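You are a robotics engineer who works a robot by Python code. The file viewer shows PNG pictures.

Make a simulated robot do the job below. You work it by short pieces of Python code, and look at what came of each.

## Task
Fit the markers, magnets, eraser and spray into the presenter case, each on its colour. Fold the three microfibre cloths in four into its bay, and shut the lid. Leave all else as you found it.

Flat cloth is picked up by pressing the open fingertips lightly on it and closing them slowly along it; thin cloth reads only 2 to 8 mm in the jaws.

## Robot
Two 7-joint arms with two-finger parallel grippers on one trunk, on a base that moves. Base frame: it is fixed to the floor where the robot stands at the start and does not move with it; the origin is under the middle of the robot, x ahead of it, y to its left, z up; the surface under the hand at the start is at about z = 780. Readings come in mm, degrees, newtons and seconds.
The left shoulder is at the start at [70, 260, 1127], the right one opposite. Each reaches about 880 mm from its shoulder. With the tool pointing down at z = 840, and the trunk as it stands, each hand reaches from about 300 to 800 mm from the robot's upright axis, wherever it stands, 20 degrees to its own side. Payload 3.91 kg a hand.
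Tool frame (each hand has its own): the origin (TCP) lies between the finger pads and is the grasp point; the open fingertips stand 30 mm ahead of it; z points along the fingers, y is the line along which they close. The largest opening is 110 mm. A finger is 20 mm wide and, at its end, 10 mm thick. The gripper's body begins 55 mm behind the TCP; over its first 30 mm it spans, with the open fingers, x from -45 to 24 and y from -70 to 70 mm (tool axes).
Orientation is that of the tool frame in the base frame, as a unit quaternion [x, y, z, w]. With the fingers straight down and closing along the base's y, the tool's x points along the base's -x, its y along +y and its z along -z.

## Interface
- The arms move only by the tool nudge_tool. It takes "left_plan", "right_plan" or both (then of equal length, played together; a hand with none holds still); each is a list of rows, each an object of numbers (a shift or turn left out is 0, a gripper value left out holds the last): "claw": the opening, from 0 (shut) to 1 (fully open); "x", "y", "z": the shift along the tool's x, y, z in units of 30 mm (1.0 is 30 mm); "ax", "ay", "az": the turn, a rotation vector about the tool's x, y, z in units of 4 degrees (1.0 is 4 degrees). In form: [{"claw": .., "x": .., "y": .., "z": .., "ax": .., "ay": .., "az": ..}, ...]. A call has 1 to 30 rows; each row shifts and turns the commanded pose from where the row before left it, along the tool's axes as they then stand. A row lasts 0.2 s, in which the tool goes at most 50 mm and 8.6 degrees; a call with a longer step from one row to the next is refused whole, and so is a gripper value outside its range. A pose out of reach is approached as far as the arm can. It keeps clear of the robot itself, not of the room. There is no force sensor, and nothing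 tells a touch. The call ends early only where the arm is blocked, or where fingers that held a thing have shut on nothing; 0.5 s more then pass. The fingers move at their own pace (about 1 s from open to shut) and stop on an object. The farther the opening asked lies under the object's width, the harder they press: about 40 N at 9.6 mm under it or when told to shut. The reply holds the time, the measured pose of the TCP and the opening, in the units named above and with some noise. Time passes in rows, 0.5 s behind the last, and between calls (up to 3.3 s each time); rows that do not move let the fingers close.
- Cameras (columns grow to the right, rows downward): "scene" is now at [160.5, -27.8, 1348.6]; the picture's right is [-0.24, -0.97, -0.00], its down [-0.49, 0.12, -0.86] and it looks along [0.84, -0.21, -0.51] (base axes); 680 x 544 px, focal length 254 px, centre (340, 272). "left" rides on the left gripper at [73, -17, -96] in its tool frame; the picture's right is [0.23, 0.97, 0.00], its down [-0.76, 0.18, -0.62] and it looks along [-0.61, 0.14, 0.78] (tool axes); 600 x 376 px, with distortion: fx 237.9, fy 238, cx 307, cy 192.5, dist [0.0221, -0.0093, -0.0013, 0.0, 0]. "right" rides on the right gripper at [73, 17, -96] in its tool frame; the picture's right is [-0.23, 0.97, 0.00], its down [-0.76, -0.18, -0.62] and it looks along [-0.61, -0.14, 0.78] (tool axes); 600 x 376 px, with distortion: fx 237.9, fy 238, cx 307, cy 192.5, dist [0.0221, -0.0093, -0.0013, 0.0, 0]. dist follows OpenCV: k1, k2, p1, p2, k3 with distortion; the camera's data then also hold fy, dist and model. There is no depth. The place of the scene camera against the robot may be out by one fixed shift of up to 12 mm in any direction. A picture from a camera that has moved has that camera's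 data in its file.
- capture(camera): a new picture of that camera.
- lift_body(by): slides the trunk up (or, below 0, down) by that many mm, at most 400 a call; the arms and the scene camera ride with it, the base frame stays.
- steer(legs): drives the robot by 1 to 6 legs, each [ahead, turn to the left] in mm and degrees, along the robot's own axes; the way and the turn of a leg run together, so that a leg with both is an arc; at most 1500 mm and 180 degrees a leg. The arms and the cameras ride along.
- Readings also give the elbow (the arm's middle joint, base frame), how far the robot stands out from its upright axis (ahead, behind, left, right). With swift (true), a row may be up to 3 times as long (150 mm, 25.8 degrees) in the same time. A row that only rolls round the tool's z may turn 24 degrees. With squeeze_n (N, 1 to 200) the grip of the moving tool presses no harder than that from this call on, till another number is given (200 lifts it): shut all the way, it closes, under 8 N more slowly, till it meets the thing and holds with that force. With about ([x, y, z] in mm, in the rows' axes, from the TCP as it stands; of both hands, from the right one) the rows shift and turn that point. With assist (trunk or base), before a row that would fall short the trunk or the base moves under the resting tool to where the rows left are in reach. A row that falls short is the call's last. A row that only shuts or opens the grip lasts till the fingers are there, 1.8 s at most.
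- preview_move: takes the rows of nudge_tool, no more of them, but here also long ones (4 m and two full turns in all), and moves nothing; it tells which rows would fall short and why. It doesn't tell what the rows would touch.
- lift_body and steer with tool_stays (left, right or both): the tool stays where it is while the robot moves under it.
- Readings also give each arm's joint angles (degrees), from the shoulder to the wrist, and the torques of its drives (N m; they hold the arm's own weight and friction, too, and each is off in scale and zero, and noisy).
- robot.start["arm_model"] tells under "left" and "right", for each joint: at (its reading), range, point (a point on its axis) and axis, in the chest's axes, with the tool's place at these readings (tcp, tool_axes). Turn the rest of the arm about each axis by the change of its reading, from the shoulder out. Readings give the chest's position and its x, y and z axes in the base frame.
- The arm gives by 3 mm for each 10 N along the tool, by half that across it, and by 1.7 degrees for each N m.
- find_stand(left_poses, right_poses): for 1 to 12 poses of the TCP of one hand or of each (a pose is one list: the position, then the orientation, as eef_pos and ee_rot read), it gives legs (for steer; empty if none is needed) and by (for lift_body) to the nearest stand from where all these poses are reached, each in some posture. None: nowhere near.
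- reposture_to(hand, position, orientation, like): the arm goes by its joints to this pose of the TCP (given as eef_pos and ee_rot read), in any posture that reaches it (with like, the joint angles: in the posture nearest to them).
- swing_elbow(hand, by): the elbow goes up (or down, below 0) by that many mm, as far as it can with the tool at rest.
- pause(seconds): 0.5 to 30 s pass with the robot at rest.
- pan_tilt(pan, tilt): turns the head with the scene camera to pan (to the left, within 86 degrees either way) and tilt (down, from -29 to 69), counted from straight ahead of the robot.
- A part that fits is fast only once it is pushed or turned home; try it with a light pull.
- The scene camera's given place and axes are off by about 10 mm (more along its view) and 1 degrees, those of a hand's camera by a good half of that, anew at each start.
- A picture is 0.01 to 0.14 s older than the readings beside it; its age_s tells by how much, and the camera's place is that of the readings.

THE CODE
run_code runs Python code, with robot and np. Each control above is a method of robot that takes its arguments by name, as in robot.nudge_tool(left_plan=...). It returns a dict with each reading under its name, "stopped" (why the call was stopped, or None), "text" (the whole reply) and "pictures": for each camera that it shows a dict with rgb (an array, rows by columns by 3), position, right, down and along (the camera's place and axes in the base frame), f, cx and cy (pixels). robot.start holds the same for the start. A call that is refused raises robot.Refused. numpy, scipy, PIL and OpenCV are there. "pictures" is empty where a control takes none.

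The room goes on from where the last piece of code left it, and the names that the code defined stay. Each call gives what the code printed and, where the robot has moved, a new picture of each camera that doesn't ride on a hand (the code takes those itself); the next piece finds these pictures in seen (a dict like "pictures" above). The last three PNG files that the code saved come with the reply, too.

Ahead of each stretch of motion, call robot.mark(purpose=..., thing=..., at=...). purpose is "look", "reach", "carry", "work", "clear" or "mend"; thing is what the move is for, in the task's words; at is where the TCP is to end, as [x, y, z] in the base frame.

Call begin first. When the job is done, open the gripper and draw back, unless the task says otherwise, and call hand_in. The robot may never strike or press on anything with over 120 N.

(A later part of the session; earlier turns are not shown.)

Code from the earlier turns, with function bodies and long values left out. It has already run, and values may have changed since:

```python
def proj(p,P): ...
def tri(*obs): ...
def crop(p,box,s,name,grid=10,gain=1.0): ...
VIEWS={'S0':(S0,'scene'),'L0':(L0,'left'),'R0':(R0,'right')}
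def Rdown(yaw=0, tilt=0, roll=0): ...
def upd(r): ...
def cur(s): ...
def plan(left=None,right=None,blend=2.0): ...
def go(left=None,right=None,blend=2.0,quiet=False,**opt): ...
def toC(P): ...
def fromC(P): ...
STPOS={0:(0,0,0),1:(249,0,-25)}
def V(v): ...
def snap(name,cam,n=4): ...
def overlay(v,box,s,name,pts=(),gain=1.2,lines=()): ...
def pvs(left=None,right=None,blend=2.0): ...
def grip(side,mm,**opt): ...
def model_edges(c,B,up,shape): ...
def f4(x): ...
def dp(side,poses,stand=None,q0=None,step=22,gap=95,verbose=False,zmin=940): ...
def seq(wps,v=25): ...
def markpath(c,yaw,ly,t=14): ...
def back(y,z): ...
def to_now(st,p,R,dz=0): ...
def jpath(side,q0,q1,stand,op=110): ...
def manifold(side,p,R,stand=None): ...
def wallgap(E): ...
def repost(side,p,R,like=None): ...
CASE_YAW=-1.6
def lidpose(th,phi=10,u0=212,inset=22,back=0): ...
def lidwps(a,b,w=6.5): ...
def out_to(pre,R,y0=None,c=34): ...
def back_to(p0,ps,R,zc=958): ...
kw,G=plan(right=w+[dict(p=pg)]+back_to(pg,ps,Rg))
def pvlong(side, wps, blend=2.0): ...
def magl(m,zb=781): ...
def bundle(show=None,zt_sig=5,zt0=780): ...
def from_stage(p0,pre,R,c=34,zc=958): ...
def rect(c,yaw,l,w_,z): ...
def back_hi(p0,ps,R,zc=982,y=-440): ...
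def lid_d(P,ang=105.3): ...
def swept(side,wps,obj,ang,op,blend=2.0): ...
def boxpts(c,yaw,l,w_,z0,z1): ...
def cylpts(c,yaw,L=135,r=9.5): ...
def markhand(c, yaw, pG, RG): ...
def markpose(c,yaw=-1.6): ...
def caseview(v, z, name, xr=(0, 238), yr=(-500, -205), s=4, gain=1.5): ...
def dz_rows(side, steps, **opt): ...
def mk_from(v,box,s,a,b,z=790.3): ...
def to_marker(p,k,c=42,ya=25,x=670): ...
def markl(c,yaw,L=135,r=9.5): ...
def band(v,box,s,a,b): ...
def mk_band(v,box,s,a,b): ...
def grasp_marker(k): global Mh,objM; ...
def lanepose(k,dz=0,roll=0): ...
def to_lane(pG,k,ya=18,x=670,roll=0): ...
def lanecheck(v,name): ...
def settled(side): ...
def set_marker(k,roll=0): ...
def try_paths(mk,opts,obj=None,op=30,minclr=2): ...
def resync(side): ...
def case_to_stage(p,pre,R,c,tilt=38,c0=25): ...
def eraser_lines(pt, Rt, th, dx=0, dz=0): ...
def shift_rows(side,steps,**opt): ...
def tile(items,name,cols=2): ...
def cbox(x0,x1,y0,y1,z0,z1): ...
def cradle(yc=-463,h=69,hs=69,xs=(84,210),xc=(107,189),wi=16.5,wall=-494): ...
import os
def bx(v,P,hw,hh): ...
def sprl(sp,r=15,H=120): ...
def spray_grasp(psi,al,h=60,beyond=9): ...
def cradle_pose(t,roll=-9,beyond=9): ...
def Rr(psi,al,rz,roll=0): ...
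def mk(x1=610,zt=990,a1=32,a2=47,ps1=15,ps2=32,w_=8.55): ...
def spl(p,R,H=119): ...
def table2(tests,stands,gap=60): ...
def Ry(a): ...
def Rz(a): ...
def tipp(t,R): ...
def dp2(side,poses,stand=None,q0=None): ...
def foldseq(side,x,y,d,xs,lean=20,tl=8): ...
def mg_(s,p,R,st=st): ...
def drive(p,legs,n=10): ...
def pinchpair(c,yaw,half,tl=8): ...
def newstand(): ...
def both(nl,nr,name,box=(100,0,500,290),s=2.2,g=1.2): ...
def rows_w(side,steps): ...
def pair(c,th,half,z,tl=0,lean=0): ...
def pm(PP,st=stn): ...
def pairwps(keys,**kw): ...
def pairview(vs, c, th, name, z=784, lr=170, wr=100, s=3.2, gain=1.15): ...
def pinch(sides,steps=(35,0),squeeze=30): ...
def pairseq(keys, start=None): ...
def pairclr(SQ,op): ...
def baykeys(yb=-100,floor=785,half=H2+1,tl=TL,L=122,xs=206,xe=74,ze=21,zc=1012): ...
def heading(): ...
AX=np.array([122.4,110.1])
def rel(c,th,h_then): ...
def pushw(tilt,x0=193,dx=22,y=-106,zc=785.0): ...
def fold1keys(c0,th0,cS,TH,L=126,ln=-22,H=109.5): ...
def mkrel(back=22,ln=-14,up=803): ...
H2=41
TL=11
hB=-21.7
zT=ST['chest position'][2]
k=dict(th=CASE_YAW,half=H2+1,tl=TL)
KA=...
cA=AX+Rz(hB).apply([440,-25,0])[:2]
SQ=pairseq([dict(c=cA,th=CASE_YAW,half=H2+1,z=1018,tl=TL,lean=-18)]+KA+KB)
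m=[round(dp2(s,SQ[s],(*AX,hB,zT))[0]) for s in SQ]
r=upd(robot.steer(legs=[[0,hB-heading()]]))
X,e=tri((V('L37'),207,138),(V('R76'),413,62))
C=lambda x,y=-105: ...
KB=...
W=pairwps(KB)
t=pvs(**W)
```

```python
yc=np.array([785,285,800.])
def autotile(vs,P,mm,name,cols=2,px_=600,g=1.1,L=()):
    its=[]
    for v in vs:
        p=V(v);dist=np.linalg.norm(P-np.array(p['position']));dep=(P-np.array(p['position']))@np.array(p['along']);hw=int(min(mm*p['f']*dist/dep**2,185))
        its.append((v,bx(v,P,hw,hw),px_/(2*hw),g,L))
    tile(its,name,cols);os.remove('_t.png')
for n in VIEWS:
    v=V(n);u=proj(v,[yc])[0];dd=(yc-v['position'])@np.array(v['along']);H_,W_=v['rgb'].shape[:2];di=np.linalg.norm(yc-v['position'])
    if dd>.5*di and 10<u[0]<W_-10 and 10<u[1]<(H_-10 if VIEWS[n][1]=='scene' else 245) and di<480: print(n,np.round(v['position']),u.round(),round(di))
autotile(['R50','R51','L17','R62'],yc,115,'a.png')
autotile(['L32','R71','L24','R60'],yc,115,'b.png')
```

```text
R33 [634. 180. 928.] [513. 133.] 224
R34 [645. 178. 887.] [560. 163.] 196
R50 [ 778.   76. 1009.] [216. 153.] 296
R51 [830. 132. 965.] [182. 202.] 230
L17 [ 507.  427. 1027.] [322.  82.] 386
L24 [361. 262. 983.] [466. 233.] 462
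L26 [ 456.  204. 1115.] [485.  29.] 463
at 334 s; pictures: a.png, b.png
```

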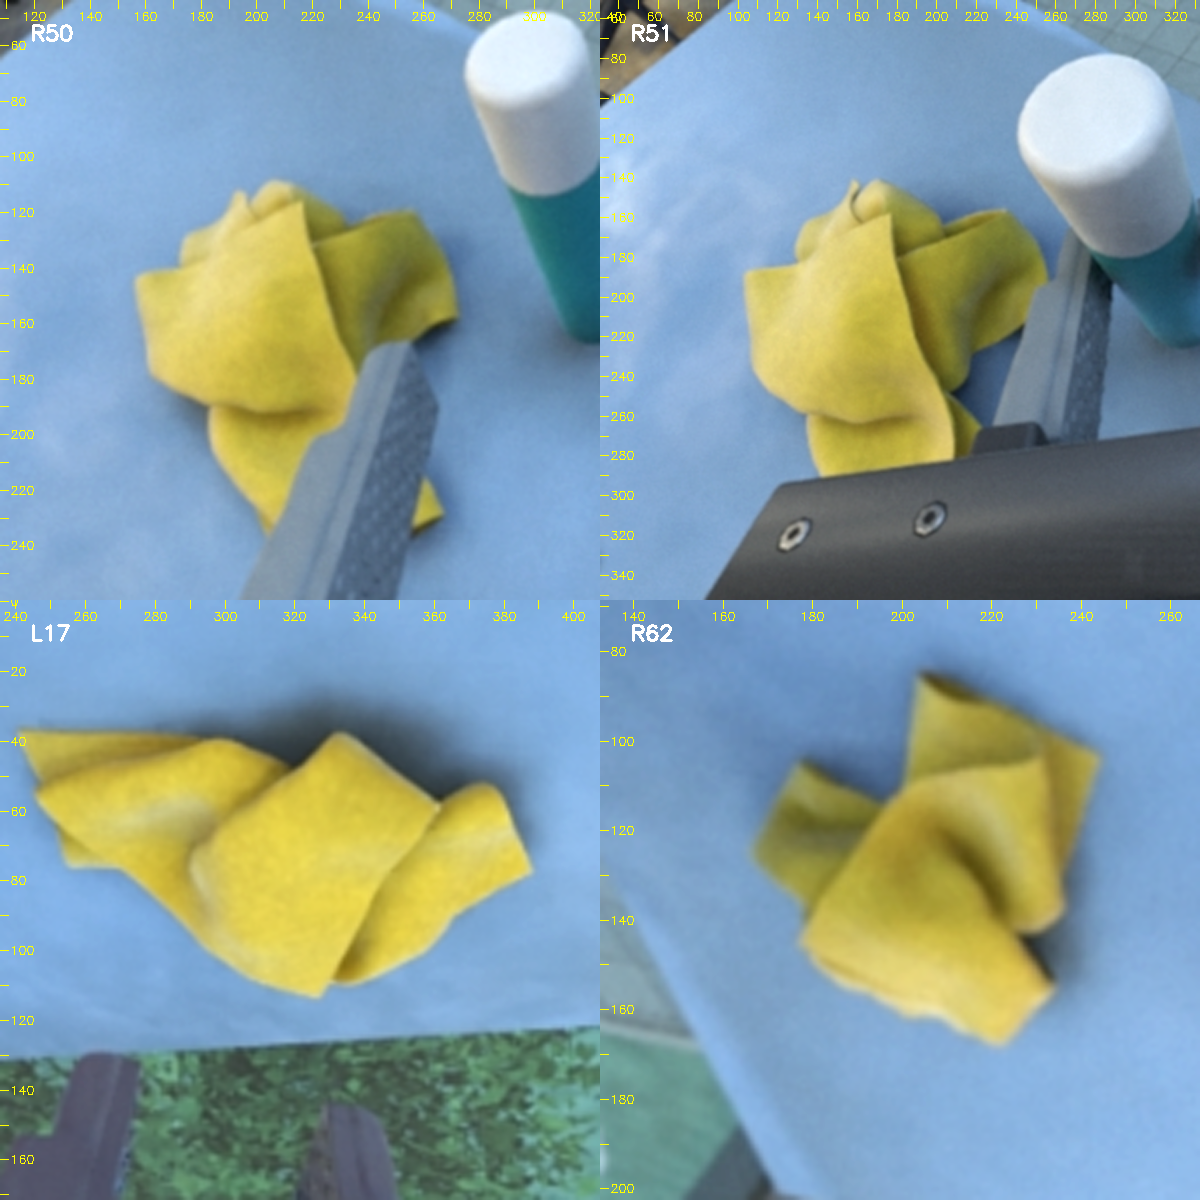

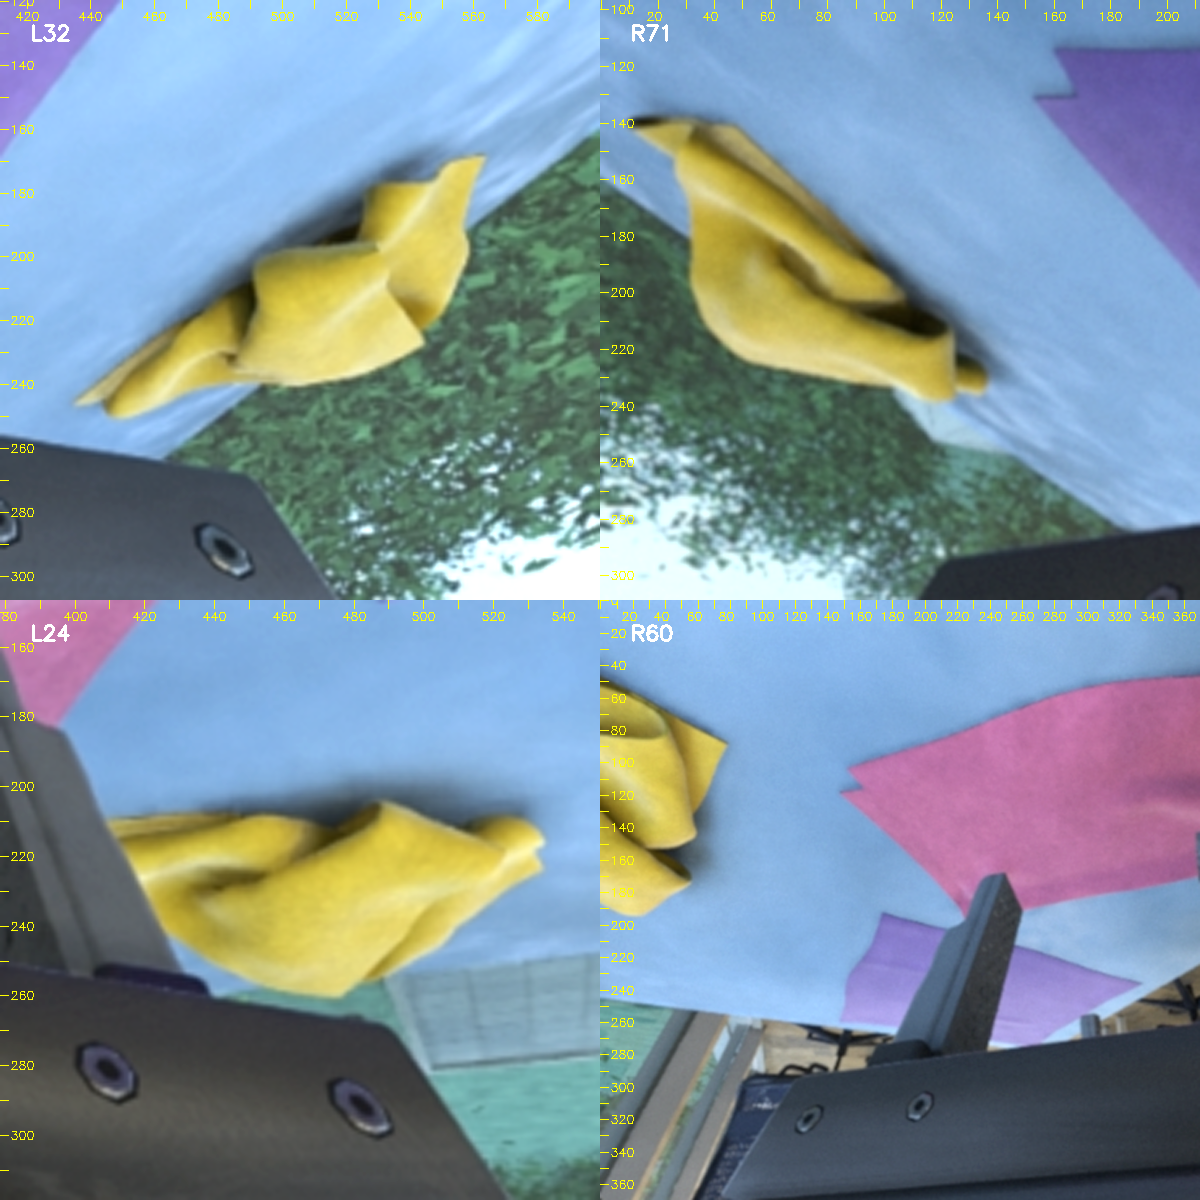

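```python
autotile(['R33','R34','L26','L18'],yc,110,'a.png')
tile([('R60',(0,30,110,200),3.5,1.1),('L23',(490,0,600,80),5.4,1.1),('R62',(160,78,250,172),6.3,1.1),('S24',(370,218,430,278),10,1.1)],'b.png');os.remove('_t.png')
print('bottom corner',tri((V('R62'),243.3,103),(V('L17'),241,37),(V('R60'),78.5,89),(V('L23'),517,57)))
print('top corner',tri((V('R62'),177,145),(V('L17'),327,113),(V('R50'),216.5,116),(V('R51'),176.5,158),(V('L32'),544,227)))
print('fold1',tri((V('R62'),204,84.5),(V('L17'),254,76),(V('R50'),267,229)))
print('fold2',tri((V('R62'),230,104),(V('L17'),246,56)))
```

```text
bottom corner (array([699.7, 199. , 782.1]), [1.2, 0.6, 1.0, 0.6])
top corner (array([812.4, 287. , 833.9]), [0.1, 0.6, 0.6, 0.1, 1.0])
fold1 (array([760.1, 177.9, 790.1]), [0.5, 0.9, 1.0])
fold2 (array([717.6, 197. , 795. ]), [0.5, 0.5])
at 334 s; pictures: a.png, b.png
```

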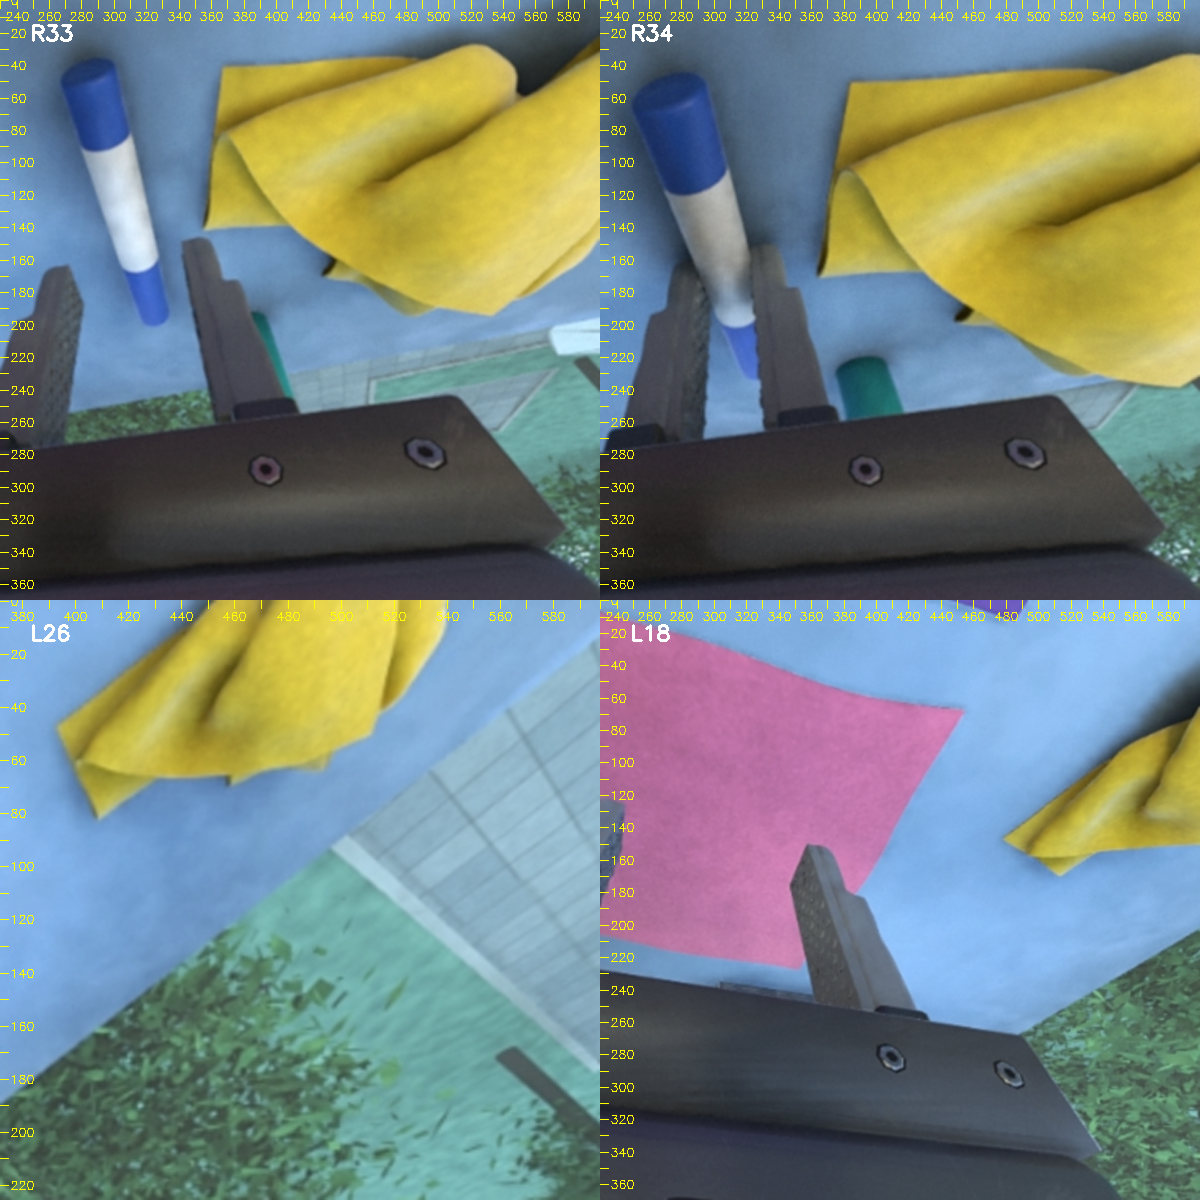

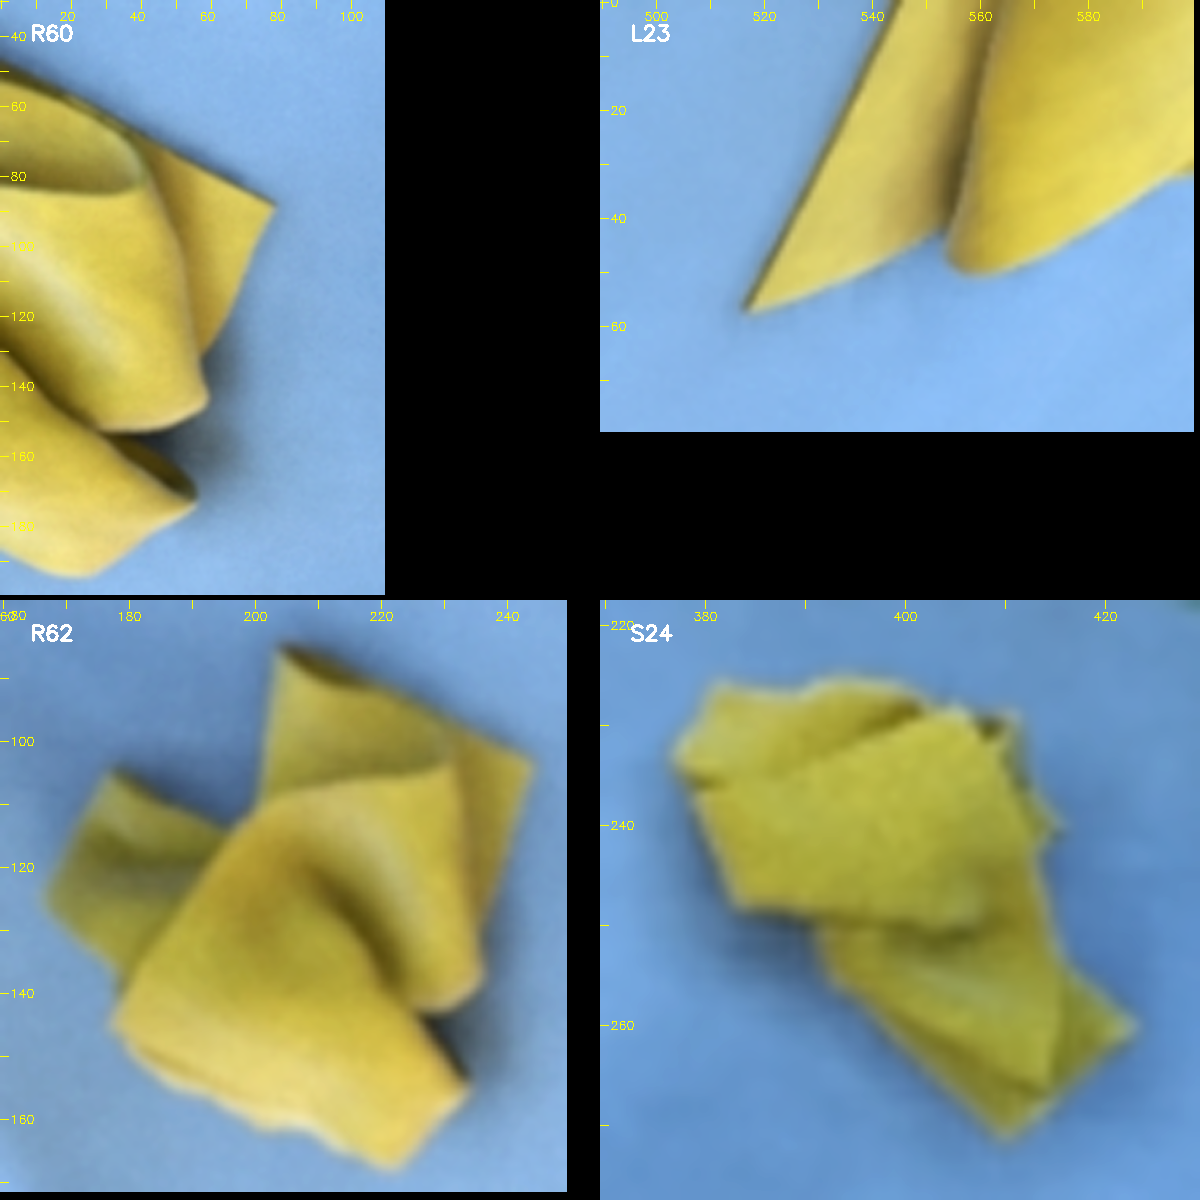

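```python
Tc=np.array([812.4,287,833.9]);Bc=np.array([699.7,199,782.])
nowp=(122.3,109.7,heading())
for leg in([0,24],[45,26],[65,26],[65,32],[85,28]):
    e=drive(nowp,[leg])[-1];s_=(*e,1369)
    o=[[mg_('left',tipp(Tc+[-22,0,-10],Rdown(0,tl)),Rdown(0,tl),s_) for tl in(0,12,25,35)],[mg_('left',tipp(Tc+[-10,40,150],Rdown(0,tl)),Rdown(0,tl),s_) for tl in(12,25)],[mg_('right',tipp(Bc+[22,12,0],Rdown(28,tl)),Rdown(28,tl),s_) for tl in(0,10,20)]]
    print(leg,e.round(),o)
```

```text
[0, 24] [122. 110.   2.] [[-1, 25, 36, 41], [27, 30], [-1, -1, 8]]
[45, 26] [166. 103.   4.] [[20, 30, 39, 43], [26, 26], [-1, 8, 16]]
[65, 26] [186. 100.   4.] [[23, 32, 40, 46], [24, 24], [1, 10, 17]]
[65, 32] [186. 104.  10.] [[14, 24, 33, 38], [27, 27], [10, 18, 25]]
[85, 28] [206.  99.   6.] [[22, 32, 39, 45], [23, 23], [6, 14, 21]]
at 334 s; pictures: none, as the robot has not moved
```

```python
for s in('left','right'): resync(s)
KR=[dict(c=C(48),z=828,lean=-10,v=12,**k),dict(c=C(47),z=905,lean=-9,v=32,**k)]
print(pairclr(pairseq(KR,{s:cur(s) for s in('left','right')}),25))
W=pairwps(KR)
stY=(*drive(nowp,[[70,32]])[-1],1369);print(stY)
pl,Rl=to_now(stY,(705,290,950),Rdown(0,20));pr,Rr_=to_now(stY,(600,60,950),Rdown(28,18));print(pl,pr)
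n_=9
W['left'].append(dict(p=pl,R=Rl,c=52,n=n_));W['right'].append(dict(p=pr,R=Rr_,c=46,n=n_))
t=pvs(**W);print(t)
kw,G=plan(W['left'],W['right']);print(pairclr(G,50));assert 'every row' in t
robot.mark(purpose='clear',thing='purple cloth',at=[float(v) for v in W['right'][1]['p']])
grip(['left','right'],23)
go(**W)
snap('S28','scene');caseview('S28',20,'b.png',xr=(-40,260),yr=(-260,40),s=3)
both('L39','R78','a.png',box=(0,0,600,290),s=2,g=1.4)
```

```text
{'left': [134.3, 12.5], 'right': [136.0, 13.8]}
(np.float64(191.0830836281778), np.float64(103.06111132521856), np.float64(10.486934311392721), 1369)
[657.18878085  -4.10130556 950.        ] [ 446.26229998 -143.51084493  950.        ]
18 right hand would fall short: row 18 (row 18: joint 5, 7 at its end; short by 3.0 mm and 2.0 degrees; the last pose is in reach with the trunk moved by -50.0 mm)
{'left': [105.6, 0.3], 'right': [137.8, 0.3]}
Traceback (most recent call last):
  File "code174", line 10, in <module>
    kw,G=plan(W['left'],W['right']);print(pairclr(G,50));assert 'every row' in t
                                                                ^^^^^^^^^^^^^^^^
AssertionError
at 334 s; pictures: scene
```

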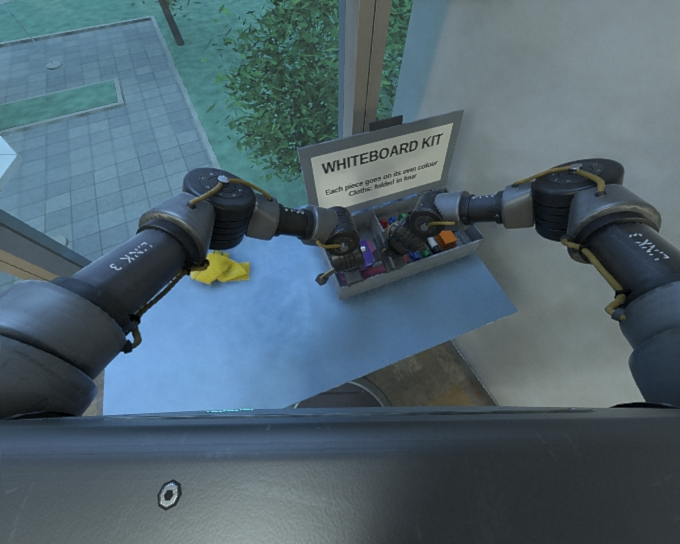

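```python
ok=None
for pr_,R_ in(((630,10,945),Rdown(40,18)),((660,20,940),Rdown(45,20)),((640,-20,940),Rdown(55,15))):
    W=pairwps(KR);pr,Rr_=to_now(stY,pr_,R_)
    W['left'].append(dict(p=pl,R=Rl,c=52,n=n_));W['right'].append(dict(p=pr,R=Rr_,c=46,n=n_))
    t=pvs(**W);print(pr.round(),t)
    if 'every row' in t: ok=W;break
assert ok
kw,G=plan(W['left'],W['right']);print(pairclr({s:g[6:] for s,g in G.items()},50))
robot.mark(purpose='clear',thing='purple cloth',at=[float(v) for v in W['right'][1]['p']])
grip(['left','right'],23)
go(**W)
snap('S28','scene');caseview('S28',20,'b.png',xr=(-40,260),yr=(-260,40),s=3)
both('L39','R78','a.png',box=(0,0,600,290),s=2,g=1.4)
```

```text
[ 445. -202.  945.] 17 every row is in reach
{'left': [105.6, 39.6], 'right': [182.2, 30.5]}
grip {'left': 22.6, 'right': 22.8} None
left rows 17 miss [-0.1, 0.6, 0.5] 0.29
right rows 17 miss [-1.5, 0.2, -0.9] 0.57
left p [657.1, -3.5, 950.5] z [0.29, -0.177, -0.941] y [0.527, 0.85, 0.003] open 51.7 
   q [74.4, 15.9, -100.0, 93.3, -67.3, -33.7, 152.7] el [642.0, 265.0, 1264.0] 
   tq [22.53, -1.81, 7.3, 2.06, 0.45, -0.3, 0.04]
right p [443.7, -201.6, 944.1] z [0.312, 0.044, -0.949] y [-0.132, 0.991, 0.003] open 44.5 
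   q [74.2, 33.0, -109.5, 122.5, -59.9, -41.1, 141.5] el [321.0, -443.0, 1268.0] 
   tq [21.92, 0.64, 5.56, 1.97, 0.16, -0.19, 0.08]
t 339.0 base [121.6, 111.4, -21.3] chest [122.4, 109.8, 1368.8] stopped None
at 339 s; pictures: scene, b.png, a.png
```

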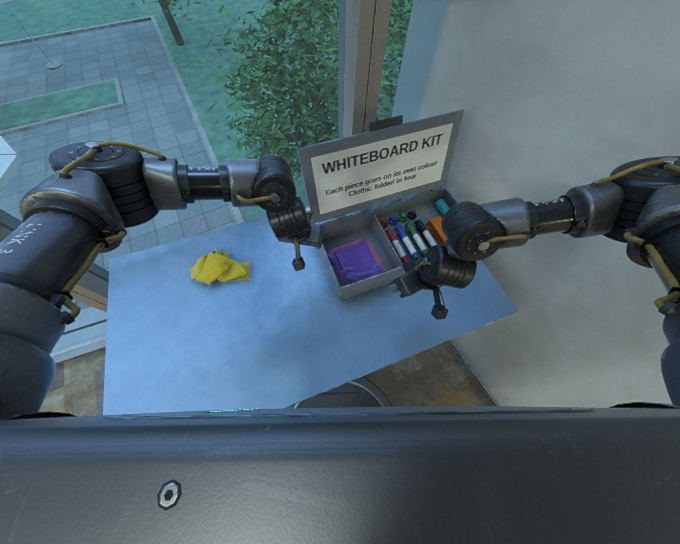

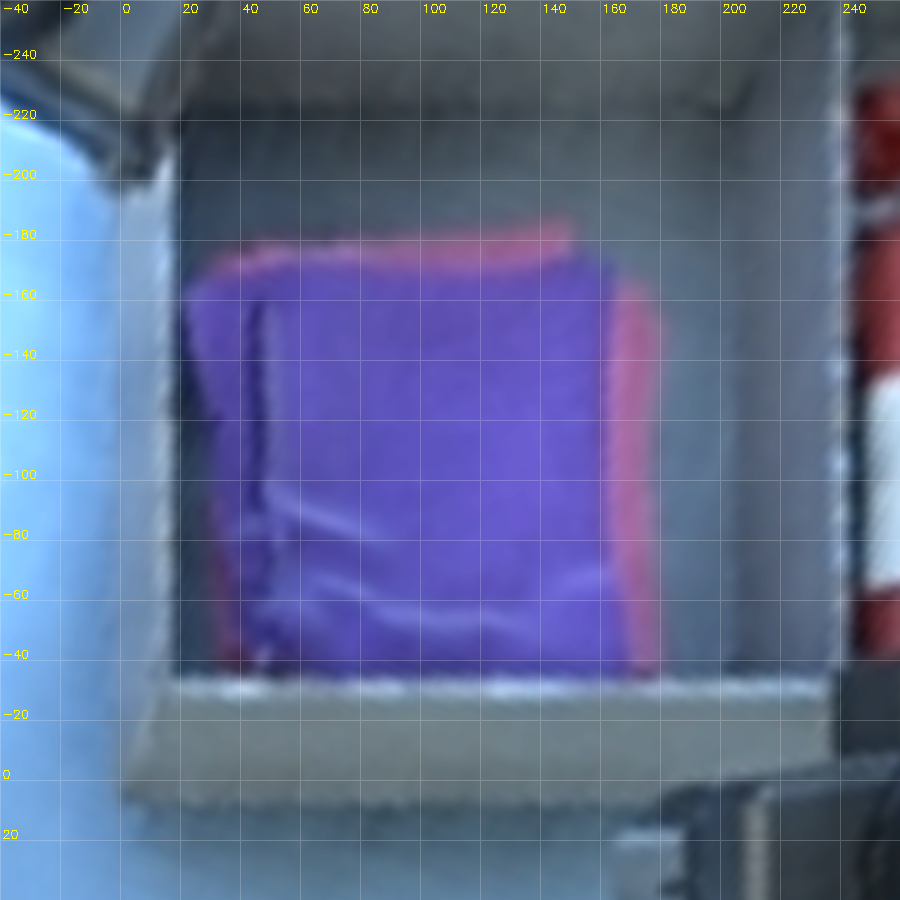

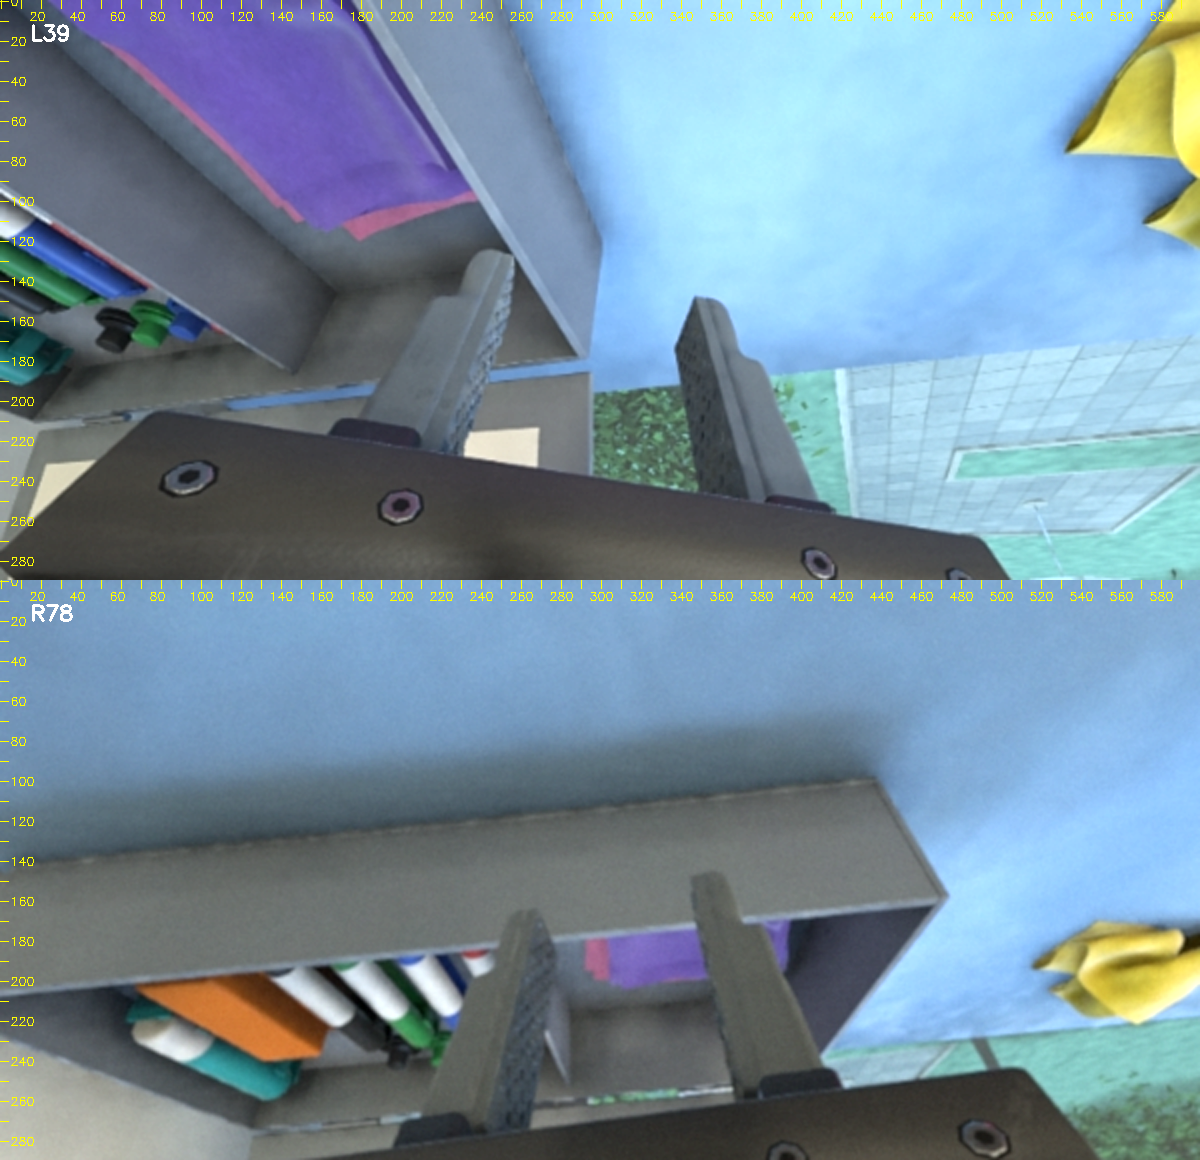

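```python
RT=Rdown(-2,15);gT=Tc+[-24,1,-12]
robot.mark(purpose='reach',thing='yellow cloth',at=[float(v) for v in tipp(gT,RT)])
r=upd(robot.steer(legs=[[70,32]]));print(r['stopped']);newstand();AX=np.array(STPOS[max(STPOS)][:2])
for s in('left','right'): resync(s)
w=[dict(p=tipp(gT+[-10,0,52],RT),R=RT,c=56,v=34)];t=pvs(left=w);print(t);assert 'every row' in t
go(left=w)
snap('L40','left');snap('R79','right');snap('S29','scene')
overlay('L40',(130,0,490,260),3.3,'a.png',pts=[Tc,Bc,gT],gain=1.0)
autotile(['R79','S29'],yc,115,'b.png')
```

```text
None
stand (191.0, 103.2, np.float64(9.951220762112772))
5 every row is in reach
left rows 5 miss [-0.3, -0.8, -0.2] 0.21
left p [770.3, 287.5, 902.7] z [0.258, -0.012, -0.966] y [0.035, 0.999, -0.004] open 54.6 
   q [71.6, 8.9, -100.7, 66.2, -58.7, -21.4, 132.0] el [562.0, 461.0, 1244.0] 
   tq [23.91, -1.79, 6.37, 1.69, 0.52, -0.3, 0.04]
t 342.7 base [192.2, 101.8, 9.8] chest [190.7, 102.7, 1368.8] stopped None
at 343 s; pictures: scene, a.png, b.png
```

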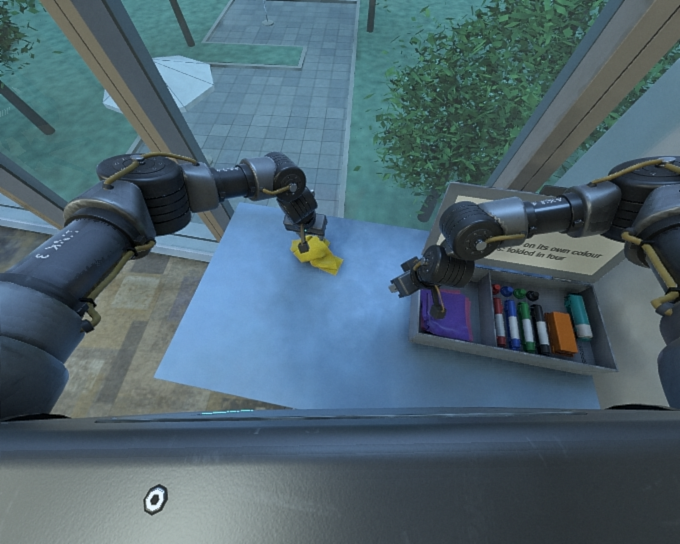

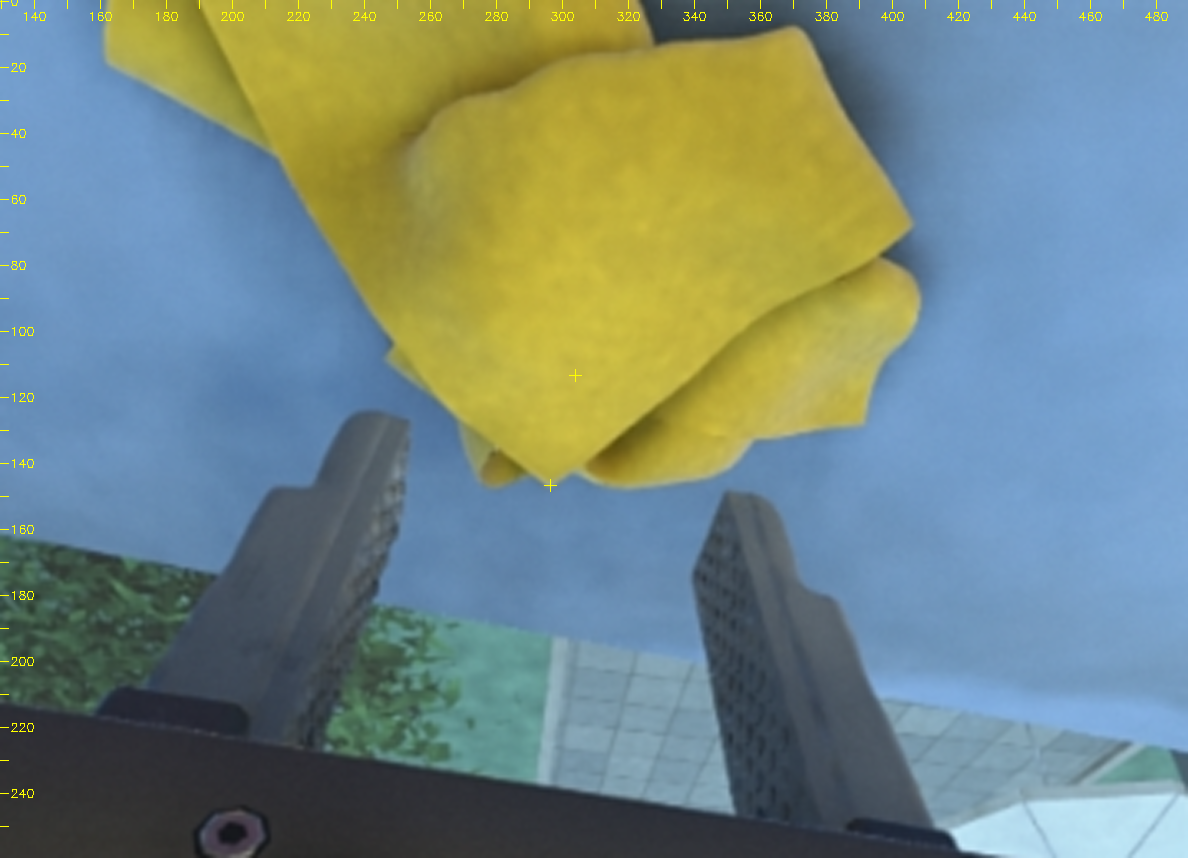

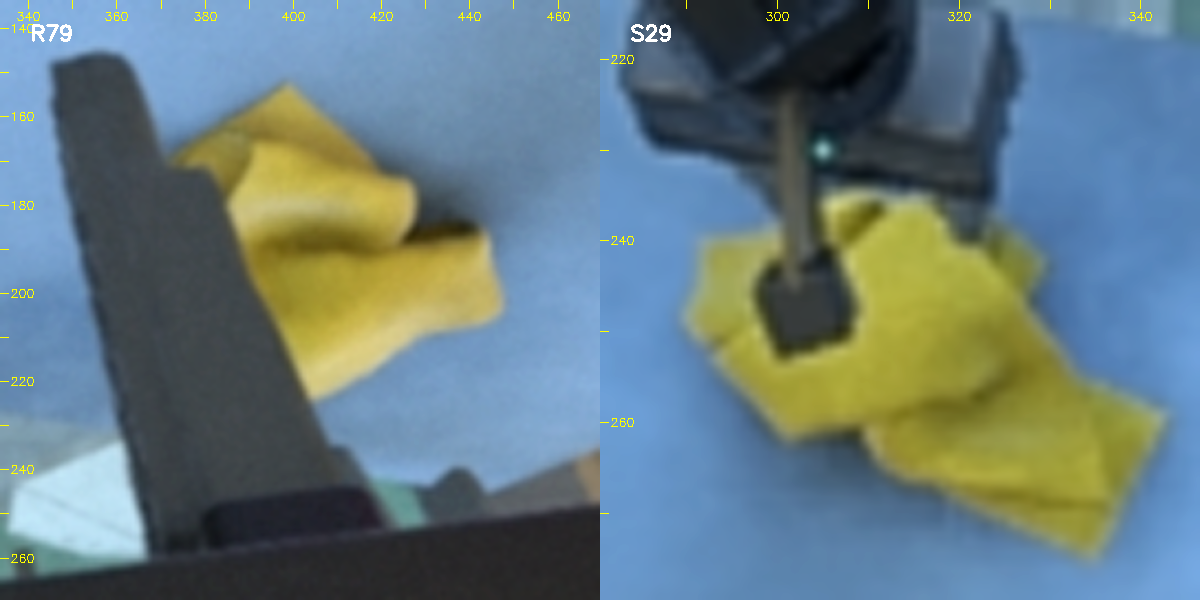

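```python
def edge3d(v1,poly1,v2,pts2):
    # intersect rays of v2 with the ruled surface through v1's polyline
    out=[]
    P1=np.concatenate([np.linspace(a,b,30) for a,b in zip(poly1[:-1],poly1[1:])])
    for u in pts2:
        c=[tri((V(v1),*q),(V(v2),*u)) for q in P1];k_=int(np.argmin([e[0] for _,e in c]));out.append((c[k_][0].tolist(),c[k_][1][0]))
    return out
print('right edge',edge3d('L40',[(296,146.5),(270,125),(248,102),(213,47)],'R51',[(177.5,170),(179,185),(183,203),(190,225)]))
print('left edge',edge3d('L40',[(296,146.5),(325,124),(355,100),(380,85),(406,68)],'L17',[(331,106),(336,96),(342,84),(352,70),(362,58)]))
print('left edge',edge3d('L40',[(296,146.5),(325,124),(355,100),(380,85),(406,68)],'R51',[(168,161),(158,167),(148,175)]))
print('left edge',edge3d('L40',[(296,146.5),(325,124),(355,100),(380,85),(406,68)],'L32',[(540,221),(536,214),(533,208),(530,198)]))
tile([('R51',(120,130,240,250),5,1.3),('L17',(300,50,400,130),6,1.1),('L40',(240,70,410,160),3.5,1.1),('L32',(510,160,580,250),6.6,1.0)],'a.png');os.remove('_t.png')
```

```text
right edge [([806.8, 278.4, 833.3], 0.1), ([800.0, 267.8, 832.4], 0.1), ([793.2, 256.9, 829.3], 0.2), ([785.1, 244.0, 823.3], 0.0)]
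left edge [([803.2, 296.2, 828.3], 0.0), ([784.8, 309.5, 825.7], 0.0), ([766.2, 323.4, 822.7], 0.0), ([749.4, 340.4, 818.7], 0.0), ([748.2, 351.2, 805.4], 0.0)]
left edge [([806.6, 289.9, 834.6], 0.0), ([797.1, 299.8, 828.8], 0.0), ([784.2, 315.2, 817.4], 0.0)]
left edge [([801.0, 298.2, 827.5], 0.0), ([787.1, 311.8, 819.8], 0.0), ([780.0, 320.6, 813.0], 0.0), ([784.5, 326.2, 799.9], 0.0)]
at 343 s; pictures: a.png
```

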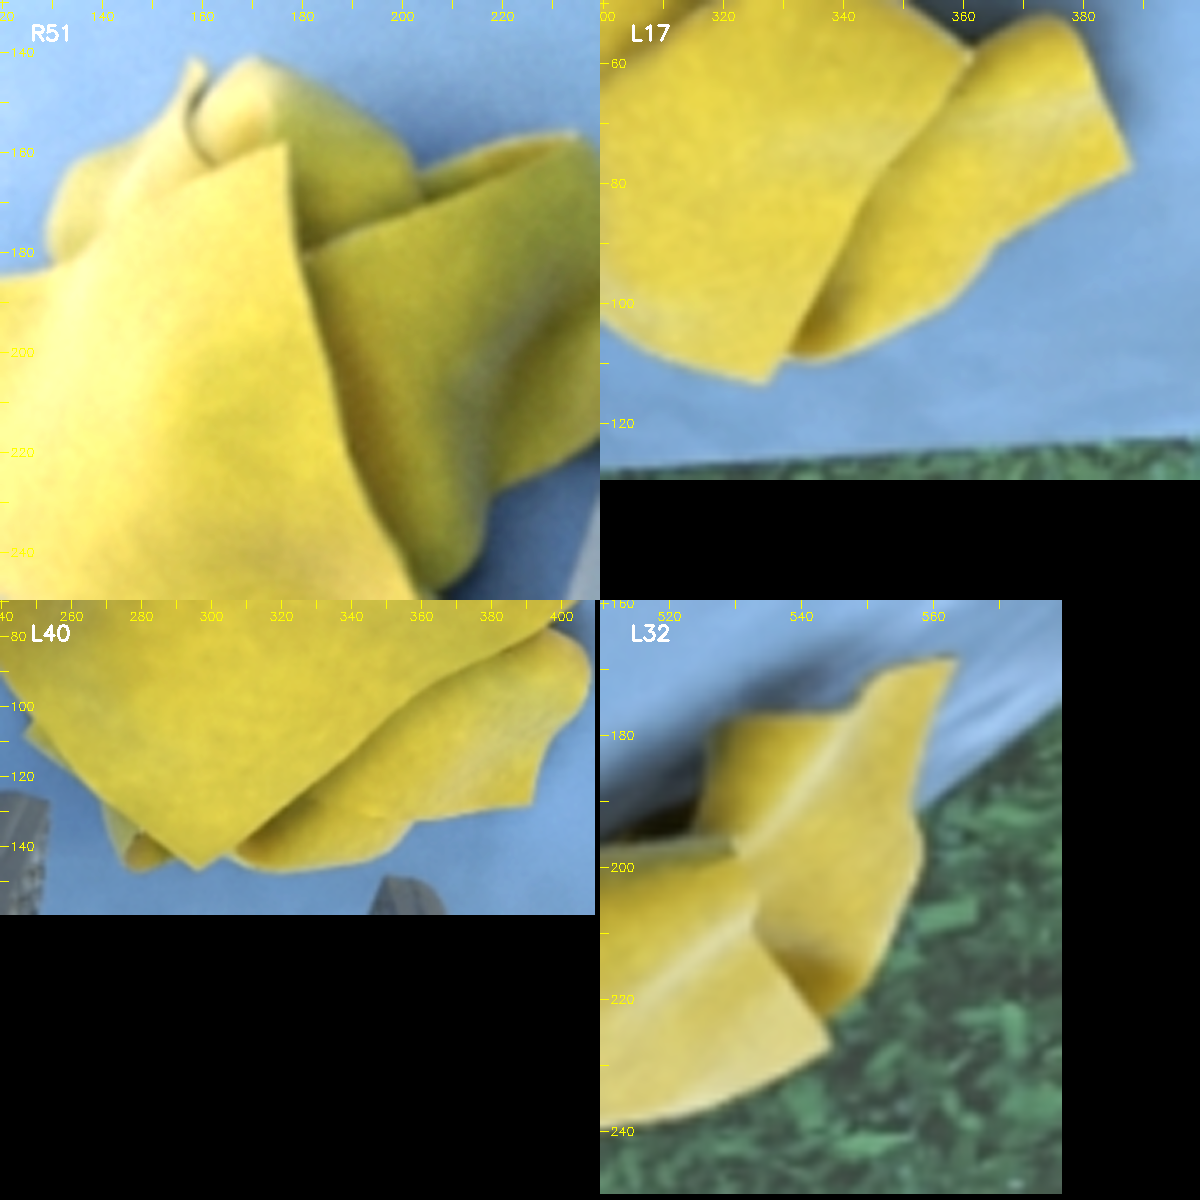

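```python
resync('left');RT=Rdown(8,17,-6);gT=np.array([796.5,284,821.0])
w=[dict(p=tipp(gT+[-2,0,18],RT),R=RT,v=24),dict(p=tipp(gT,RT),v=10)];t=pvs(left=w);print(t);assert 'every row' in t
robot.mark(purpose='reach',thing='yellow cloth',at=[float(v) for v in tipp(gT,RT)])
go(left=w);snap('L41','left')
pinch(['left'],steps=(0,));snap('L42','left')
tile([('L41',(200,40,420,240),4.5,1.0),('L42',(200,40,420,240),4.5,1.0)],'a.png');os.remove('_t.png')
```

```text
6 every row is in reach
left rows 6 miss [-0.4, 0.4, 0.2] 0.23
left p [787.0, 286.1, 849.7] z [0.305, -0.058, -0.95] y [-0.135, 0.985, -0.104] open 54.6 
   q [65.7, 6.8, -101.5, 55.3, -47.5, -19.7, 132.4] el [550.0, 445.0, 1207.1] 
   tq [23.51, -2.96, 5.66, 1.44, 0.73, 0.04, -0.03]
t 344.3 base [192.2, 101.8, 9.7] chest [190.7, 102.8, 1368.6] stopped None
pinch {'left': (4.1, [787.2, 286.1, 849.5])} None 2.0
at 346 s; pictures: scene, a.png
```

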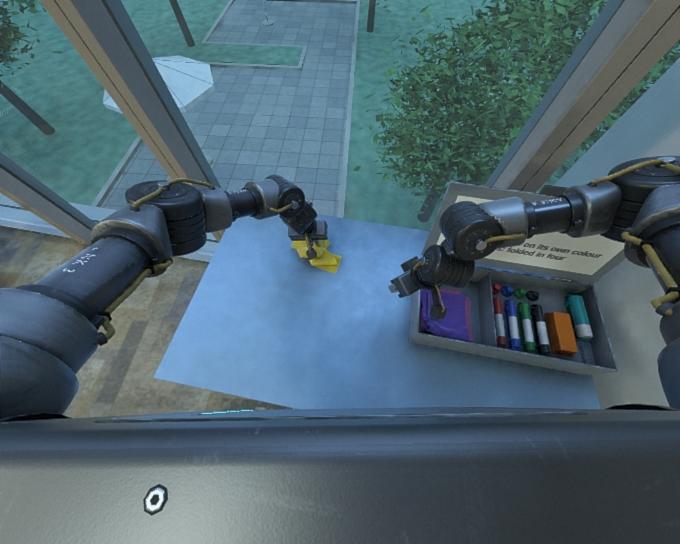

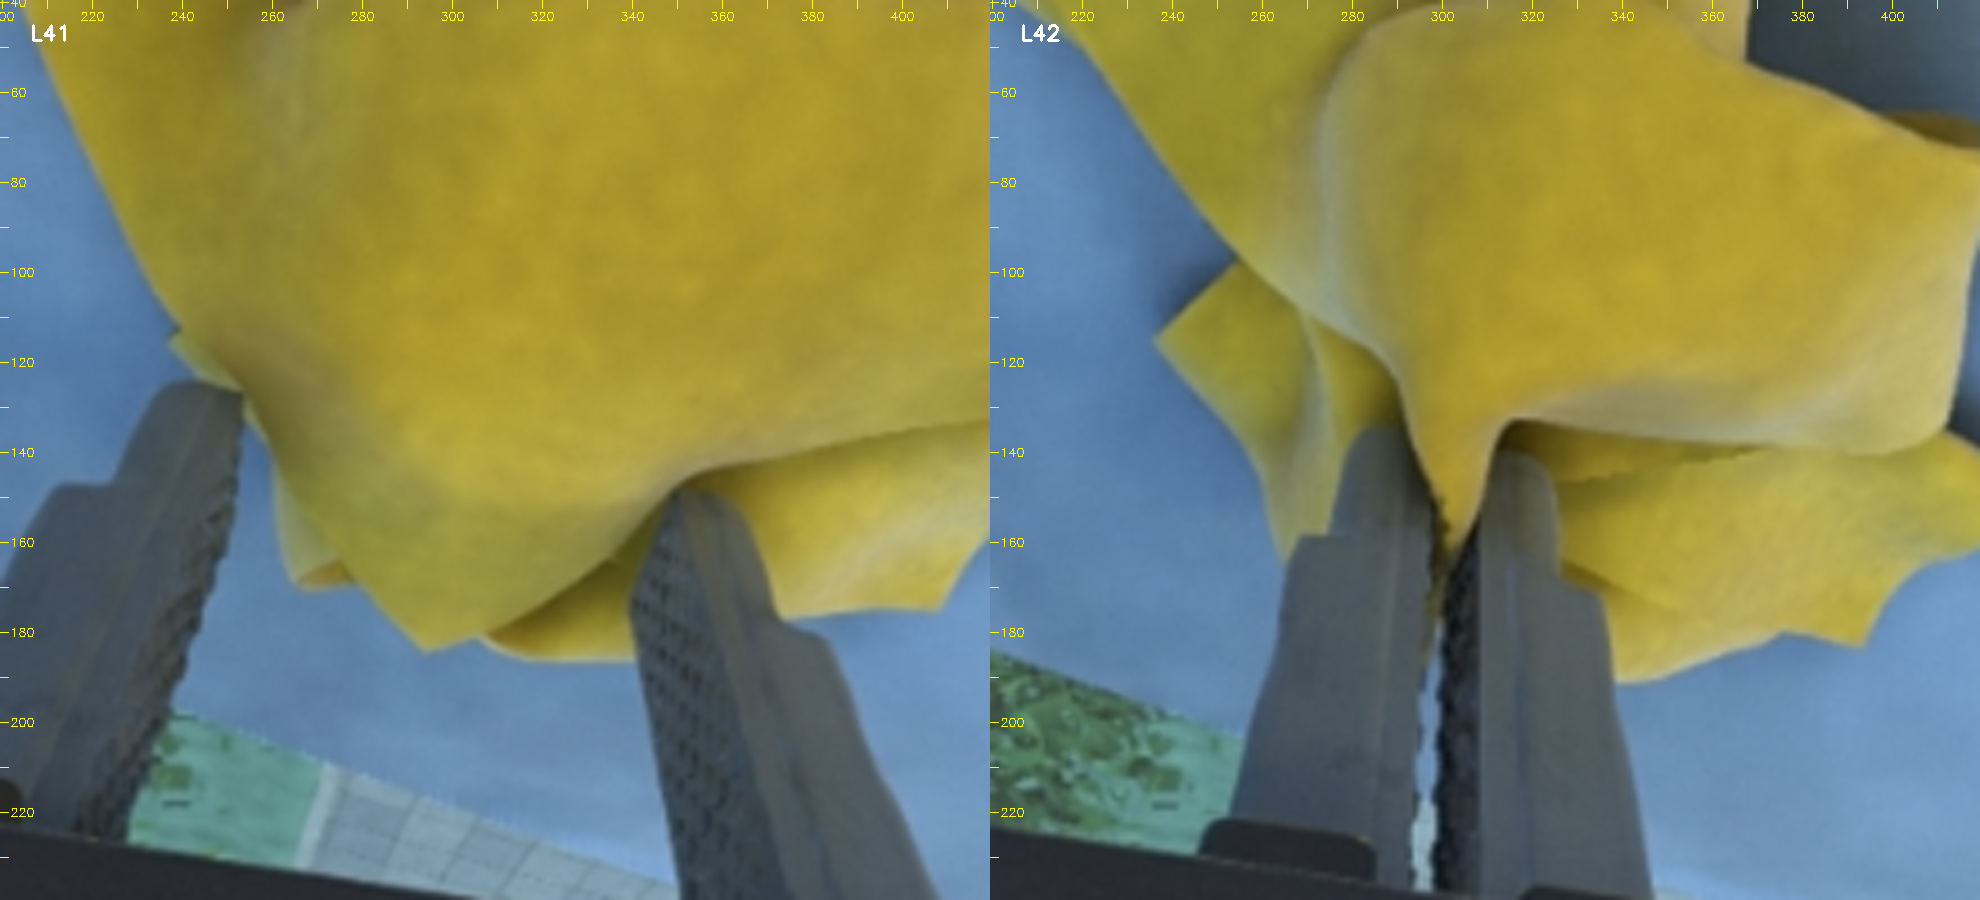

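```python
for s in('left','right'): resync(s)
p0,R0=cur('left');RB=Rdown(30,12);gB=Bc+[20,11,0]
wl=[dict(p=p0+[0,2,45],v=15),dict(p=tipp((800,325,950),Rdown(5,20)),R=Rdown(5,20),v=20)]
wr=[dict(n=3),dict(p=tipp(gB+[-22,-14,62],RB),R=RB,v=36,c=44)]
t=pvs(left=wl,right=wr);print(t);assert 'every row' in t
robot.mark(purpose='work',thing='yellow cloth',at=[float(v) for v in wl[-1]['p']])
go(left=wl,right=wr)
both('L43','R80','a.png',box=(0,0,600,290),s=2,g=1.0)
snap('S30','scene');crop(V('S30'),(260,190,380,300),8,'b.png')
```

```text
11 every row is in reach
left rows 11 miss [0.1, 0.1, -0.3] 0.31
right rows 11 miss [0.2, 0.3, -0.1] 0.32
left p [789.9, 324.2, 977.9] z [0.344, 0.032, -0.939] y [-0.091, 0.996, -0.0] open 4.1 
   q [77.8, 14.7, -96.9, 75.7, -65.0, -25.4, 142.3] el [562.0, 499.0, 1286.0] 
   tq [24.4, -1.81, 7.25, 0.96, 0.6, -0.23, -0.01]
right p [692.5, 193.2, 873.2] z [0.177, 0.108, -0.978] y [-0.503, 0.864, 0.004] open 44.5 
   q [68.6, 0.4, -105.9, 73.1, -60.3, -25.0, 139.6] el [644.0, -54.0, 1223.0] 
   tq [25.49, -3.4, 6.6, 0.8, 0.24, -0.15, 0.06]
t 349.0 base [192.2, 101.8, 9.7] chest [190.8, 102.8, 1369.1] stopped None
at 349 s; pictures: scene, a.png, b.png
```

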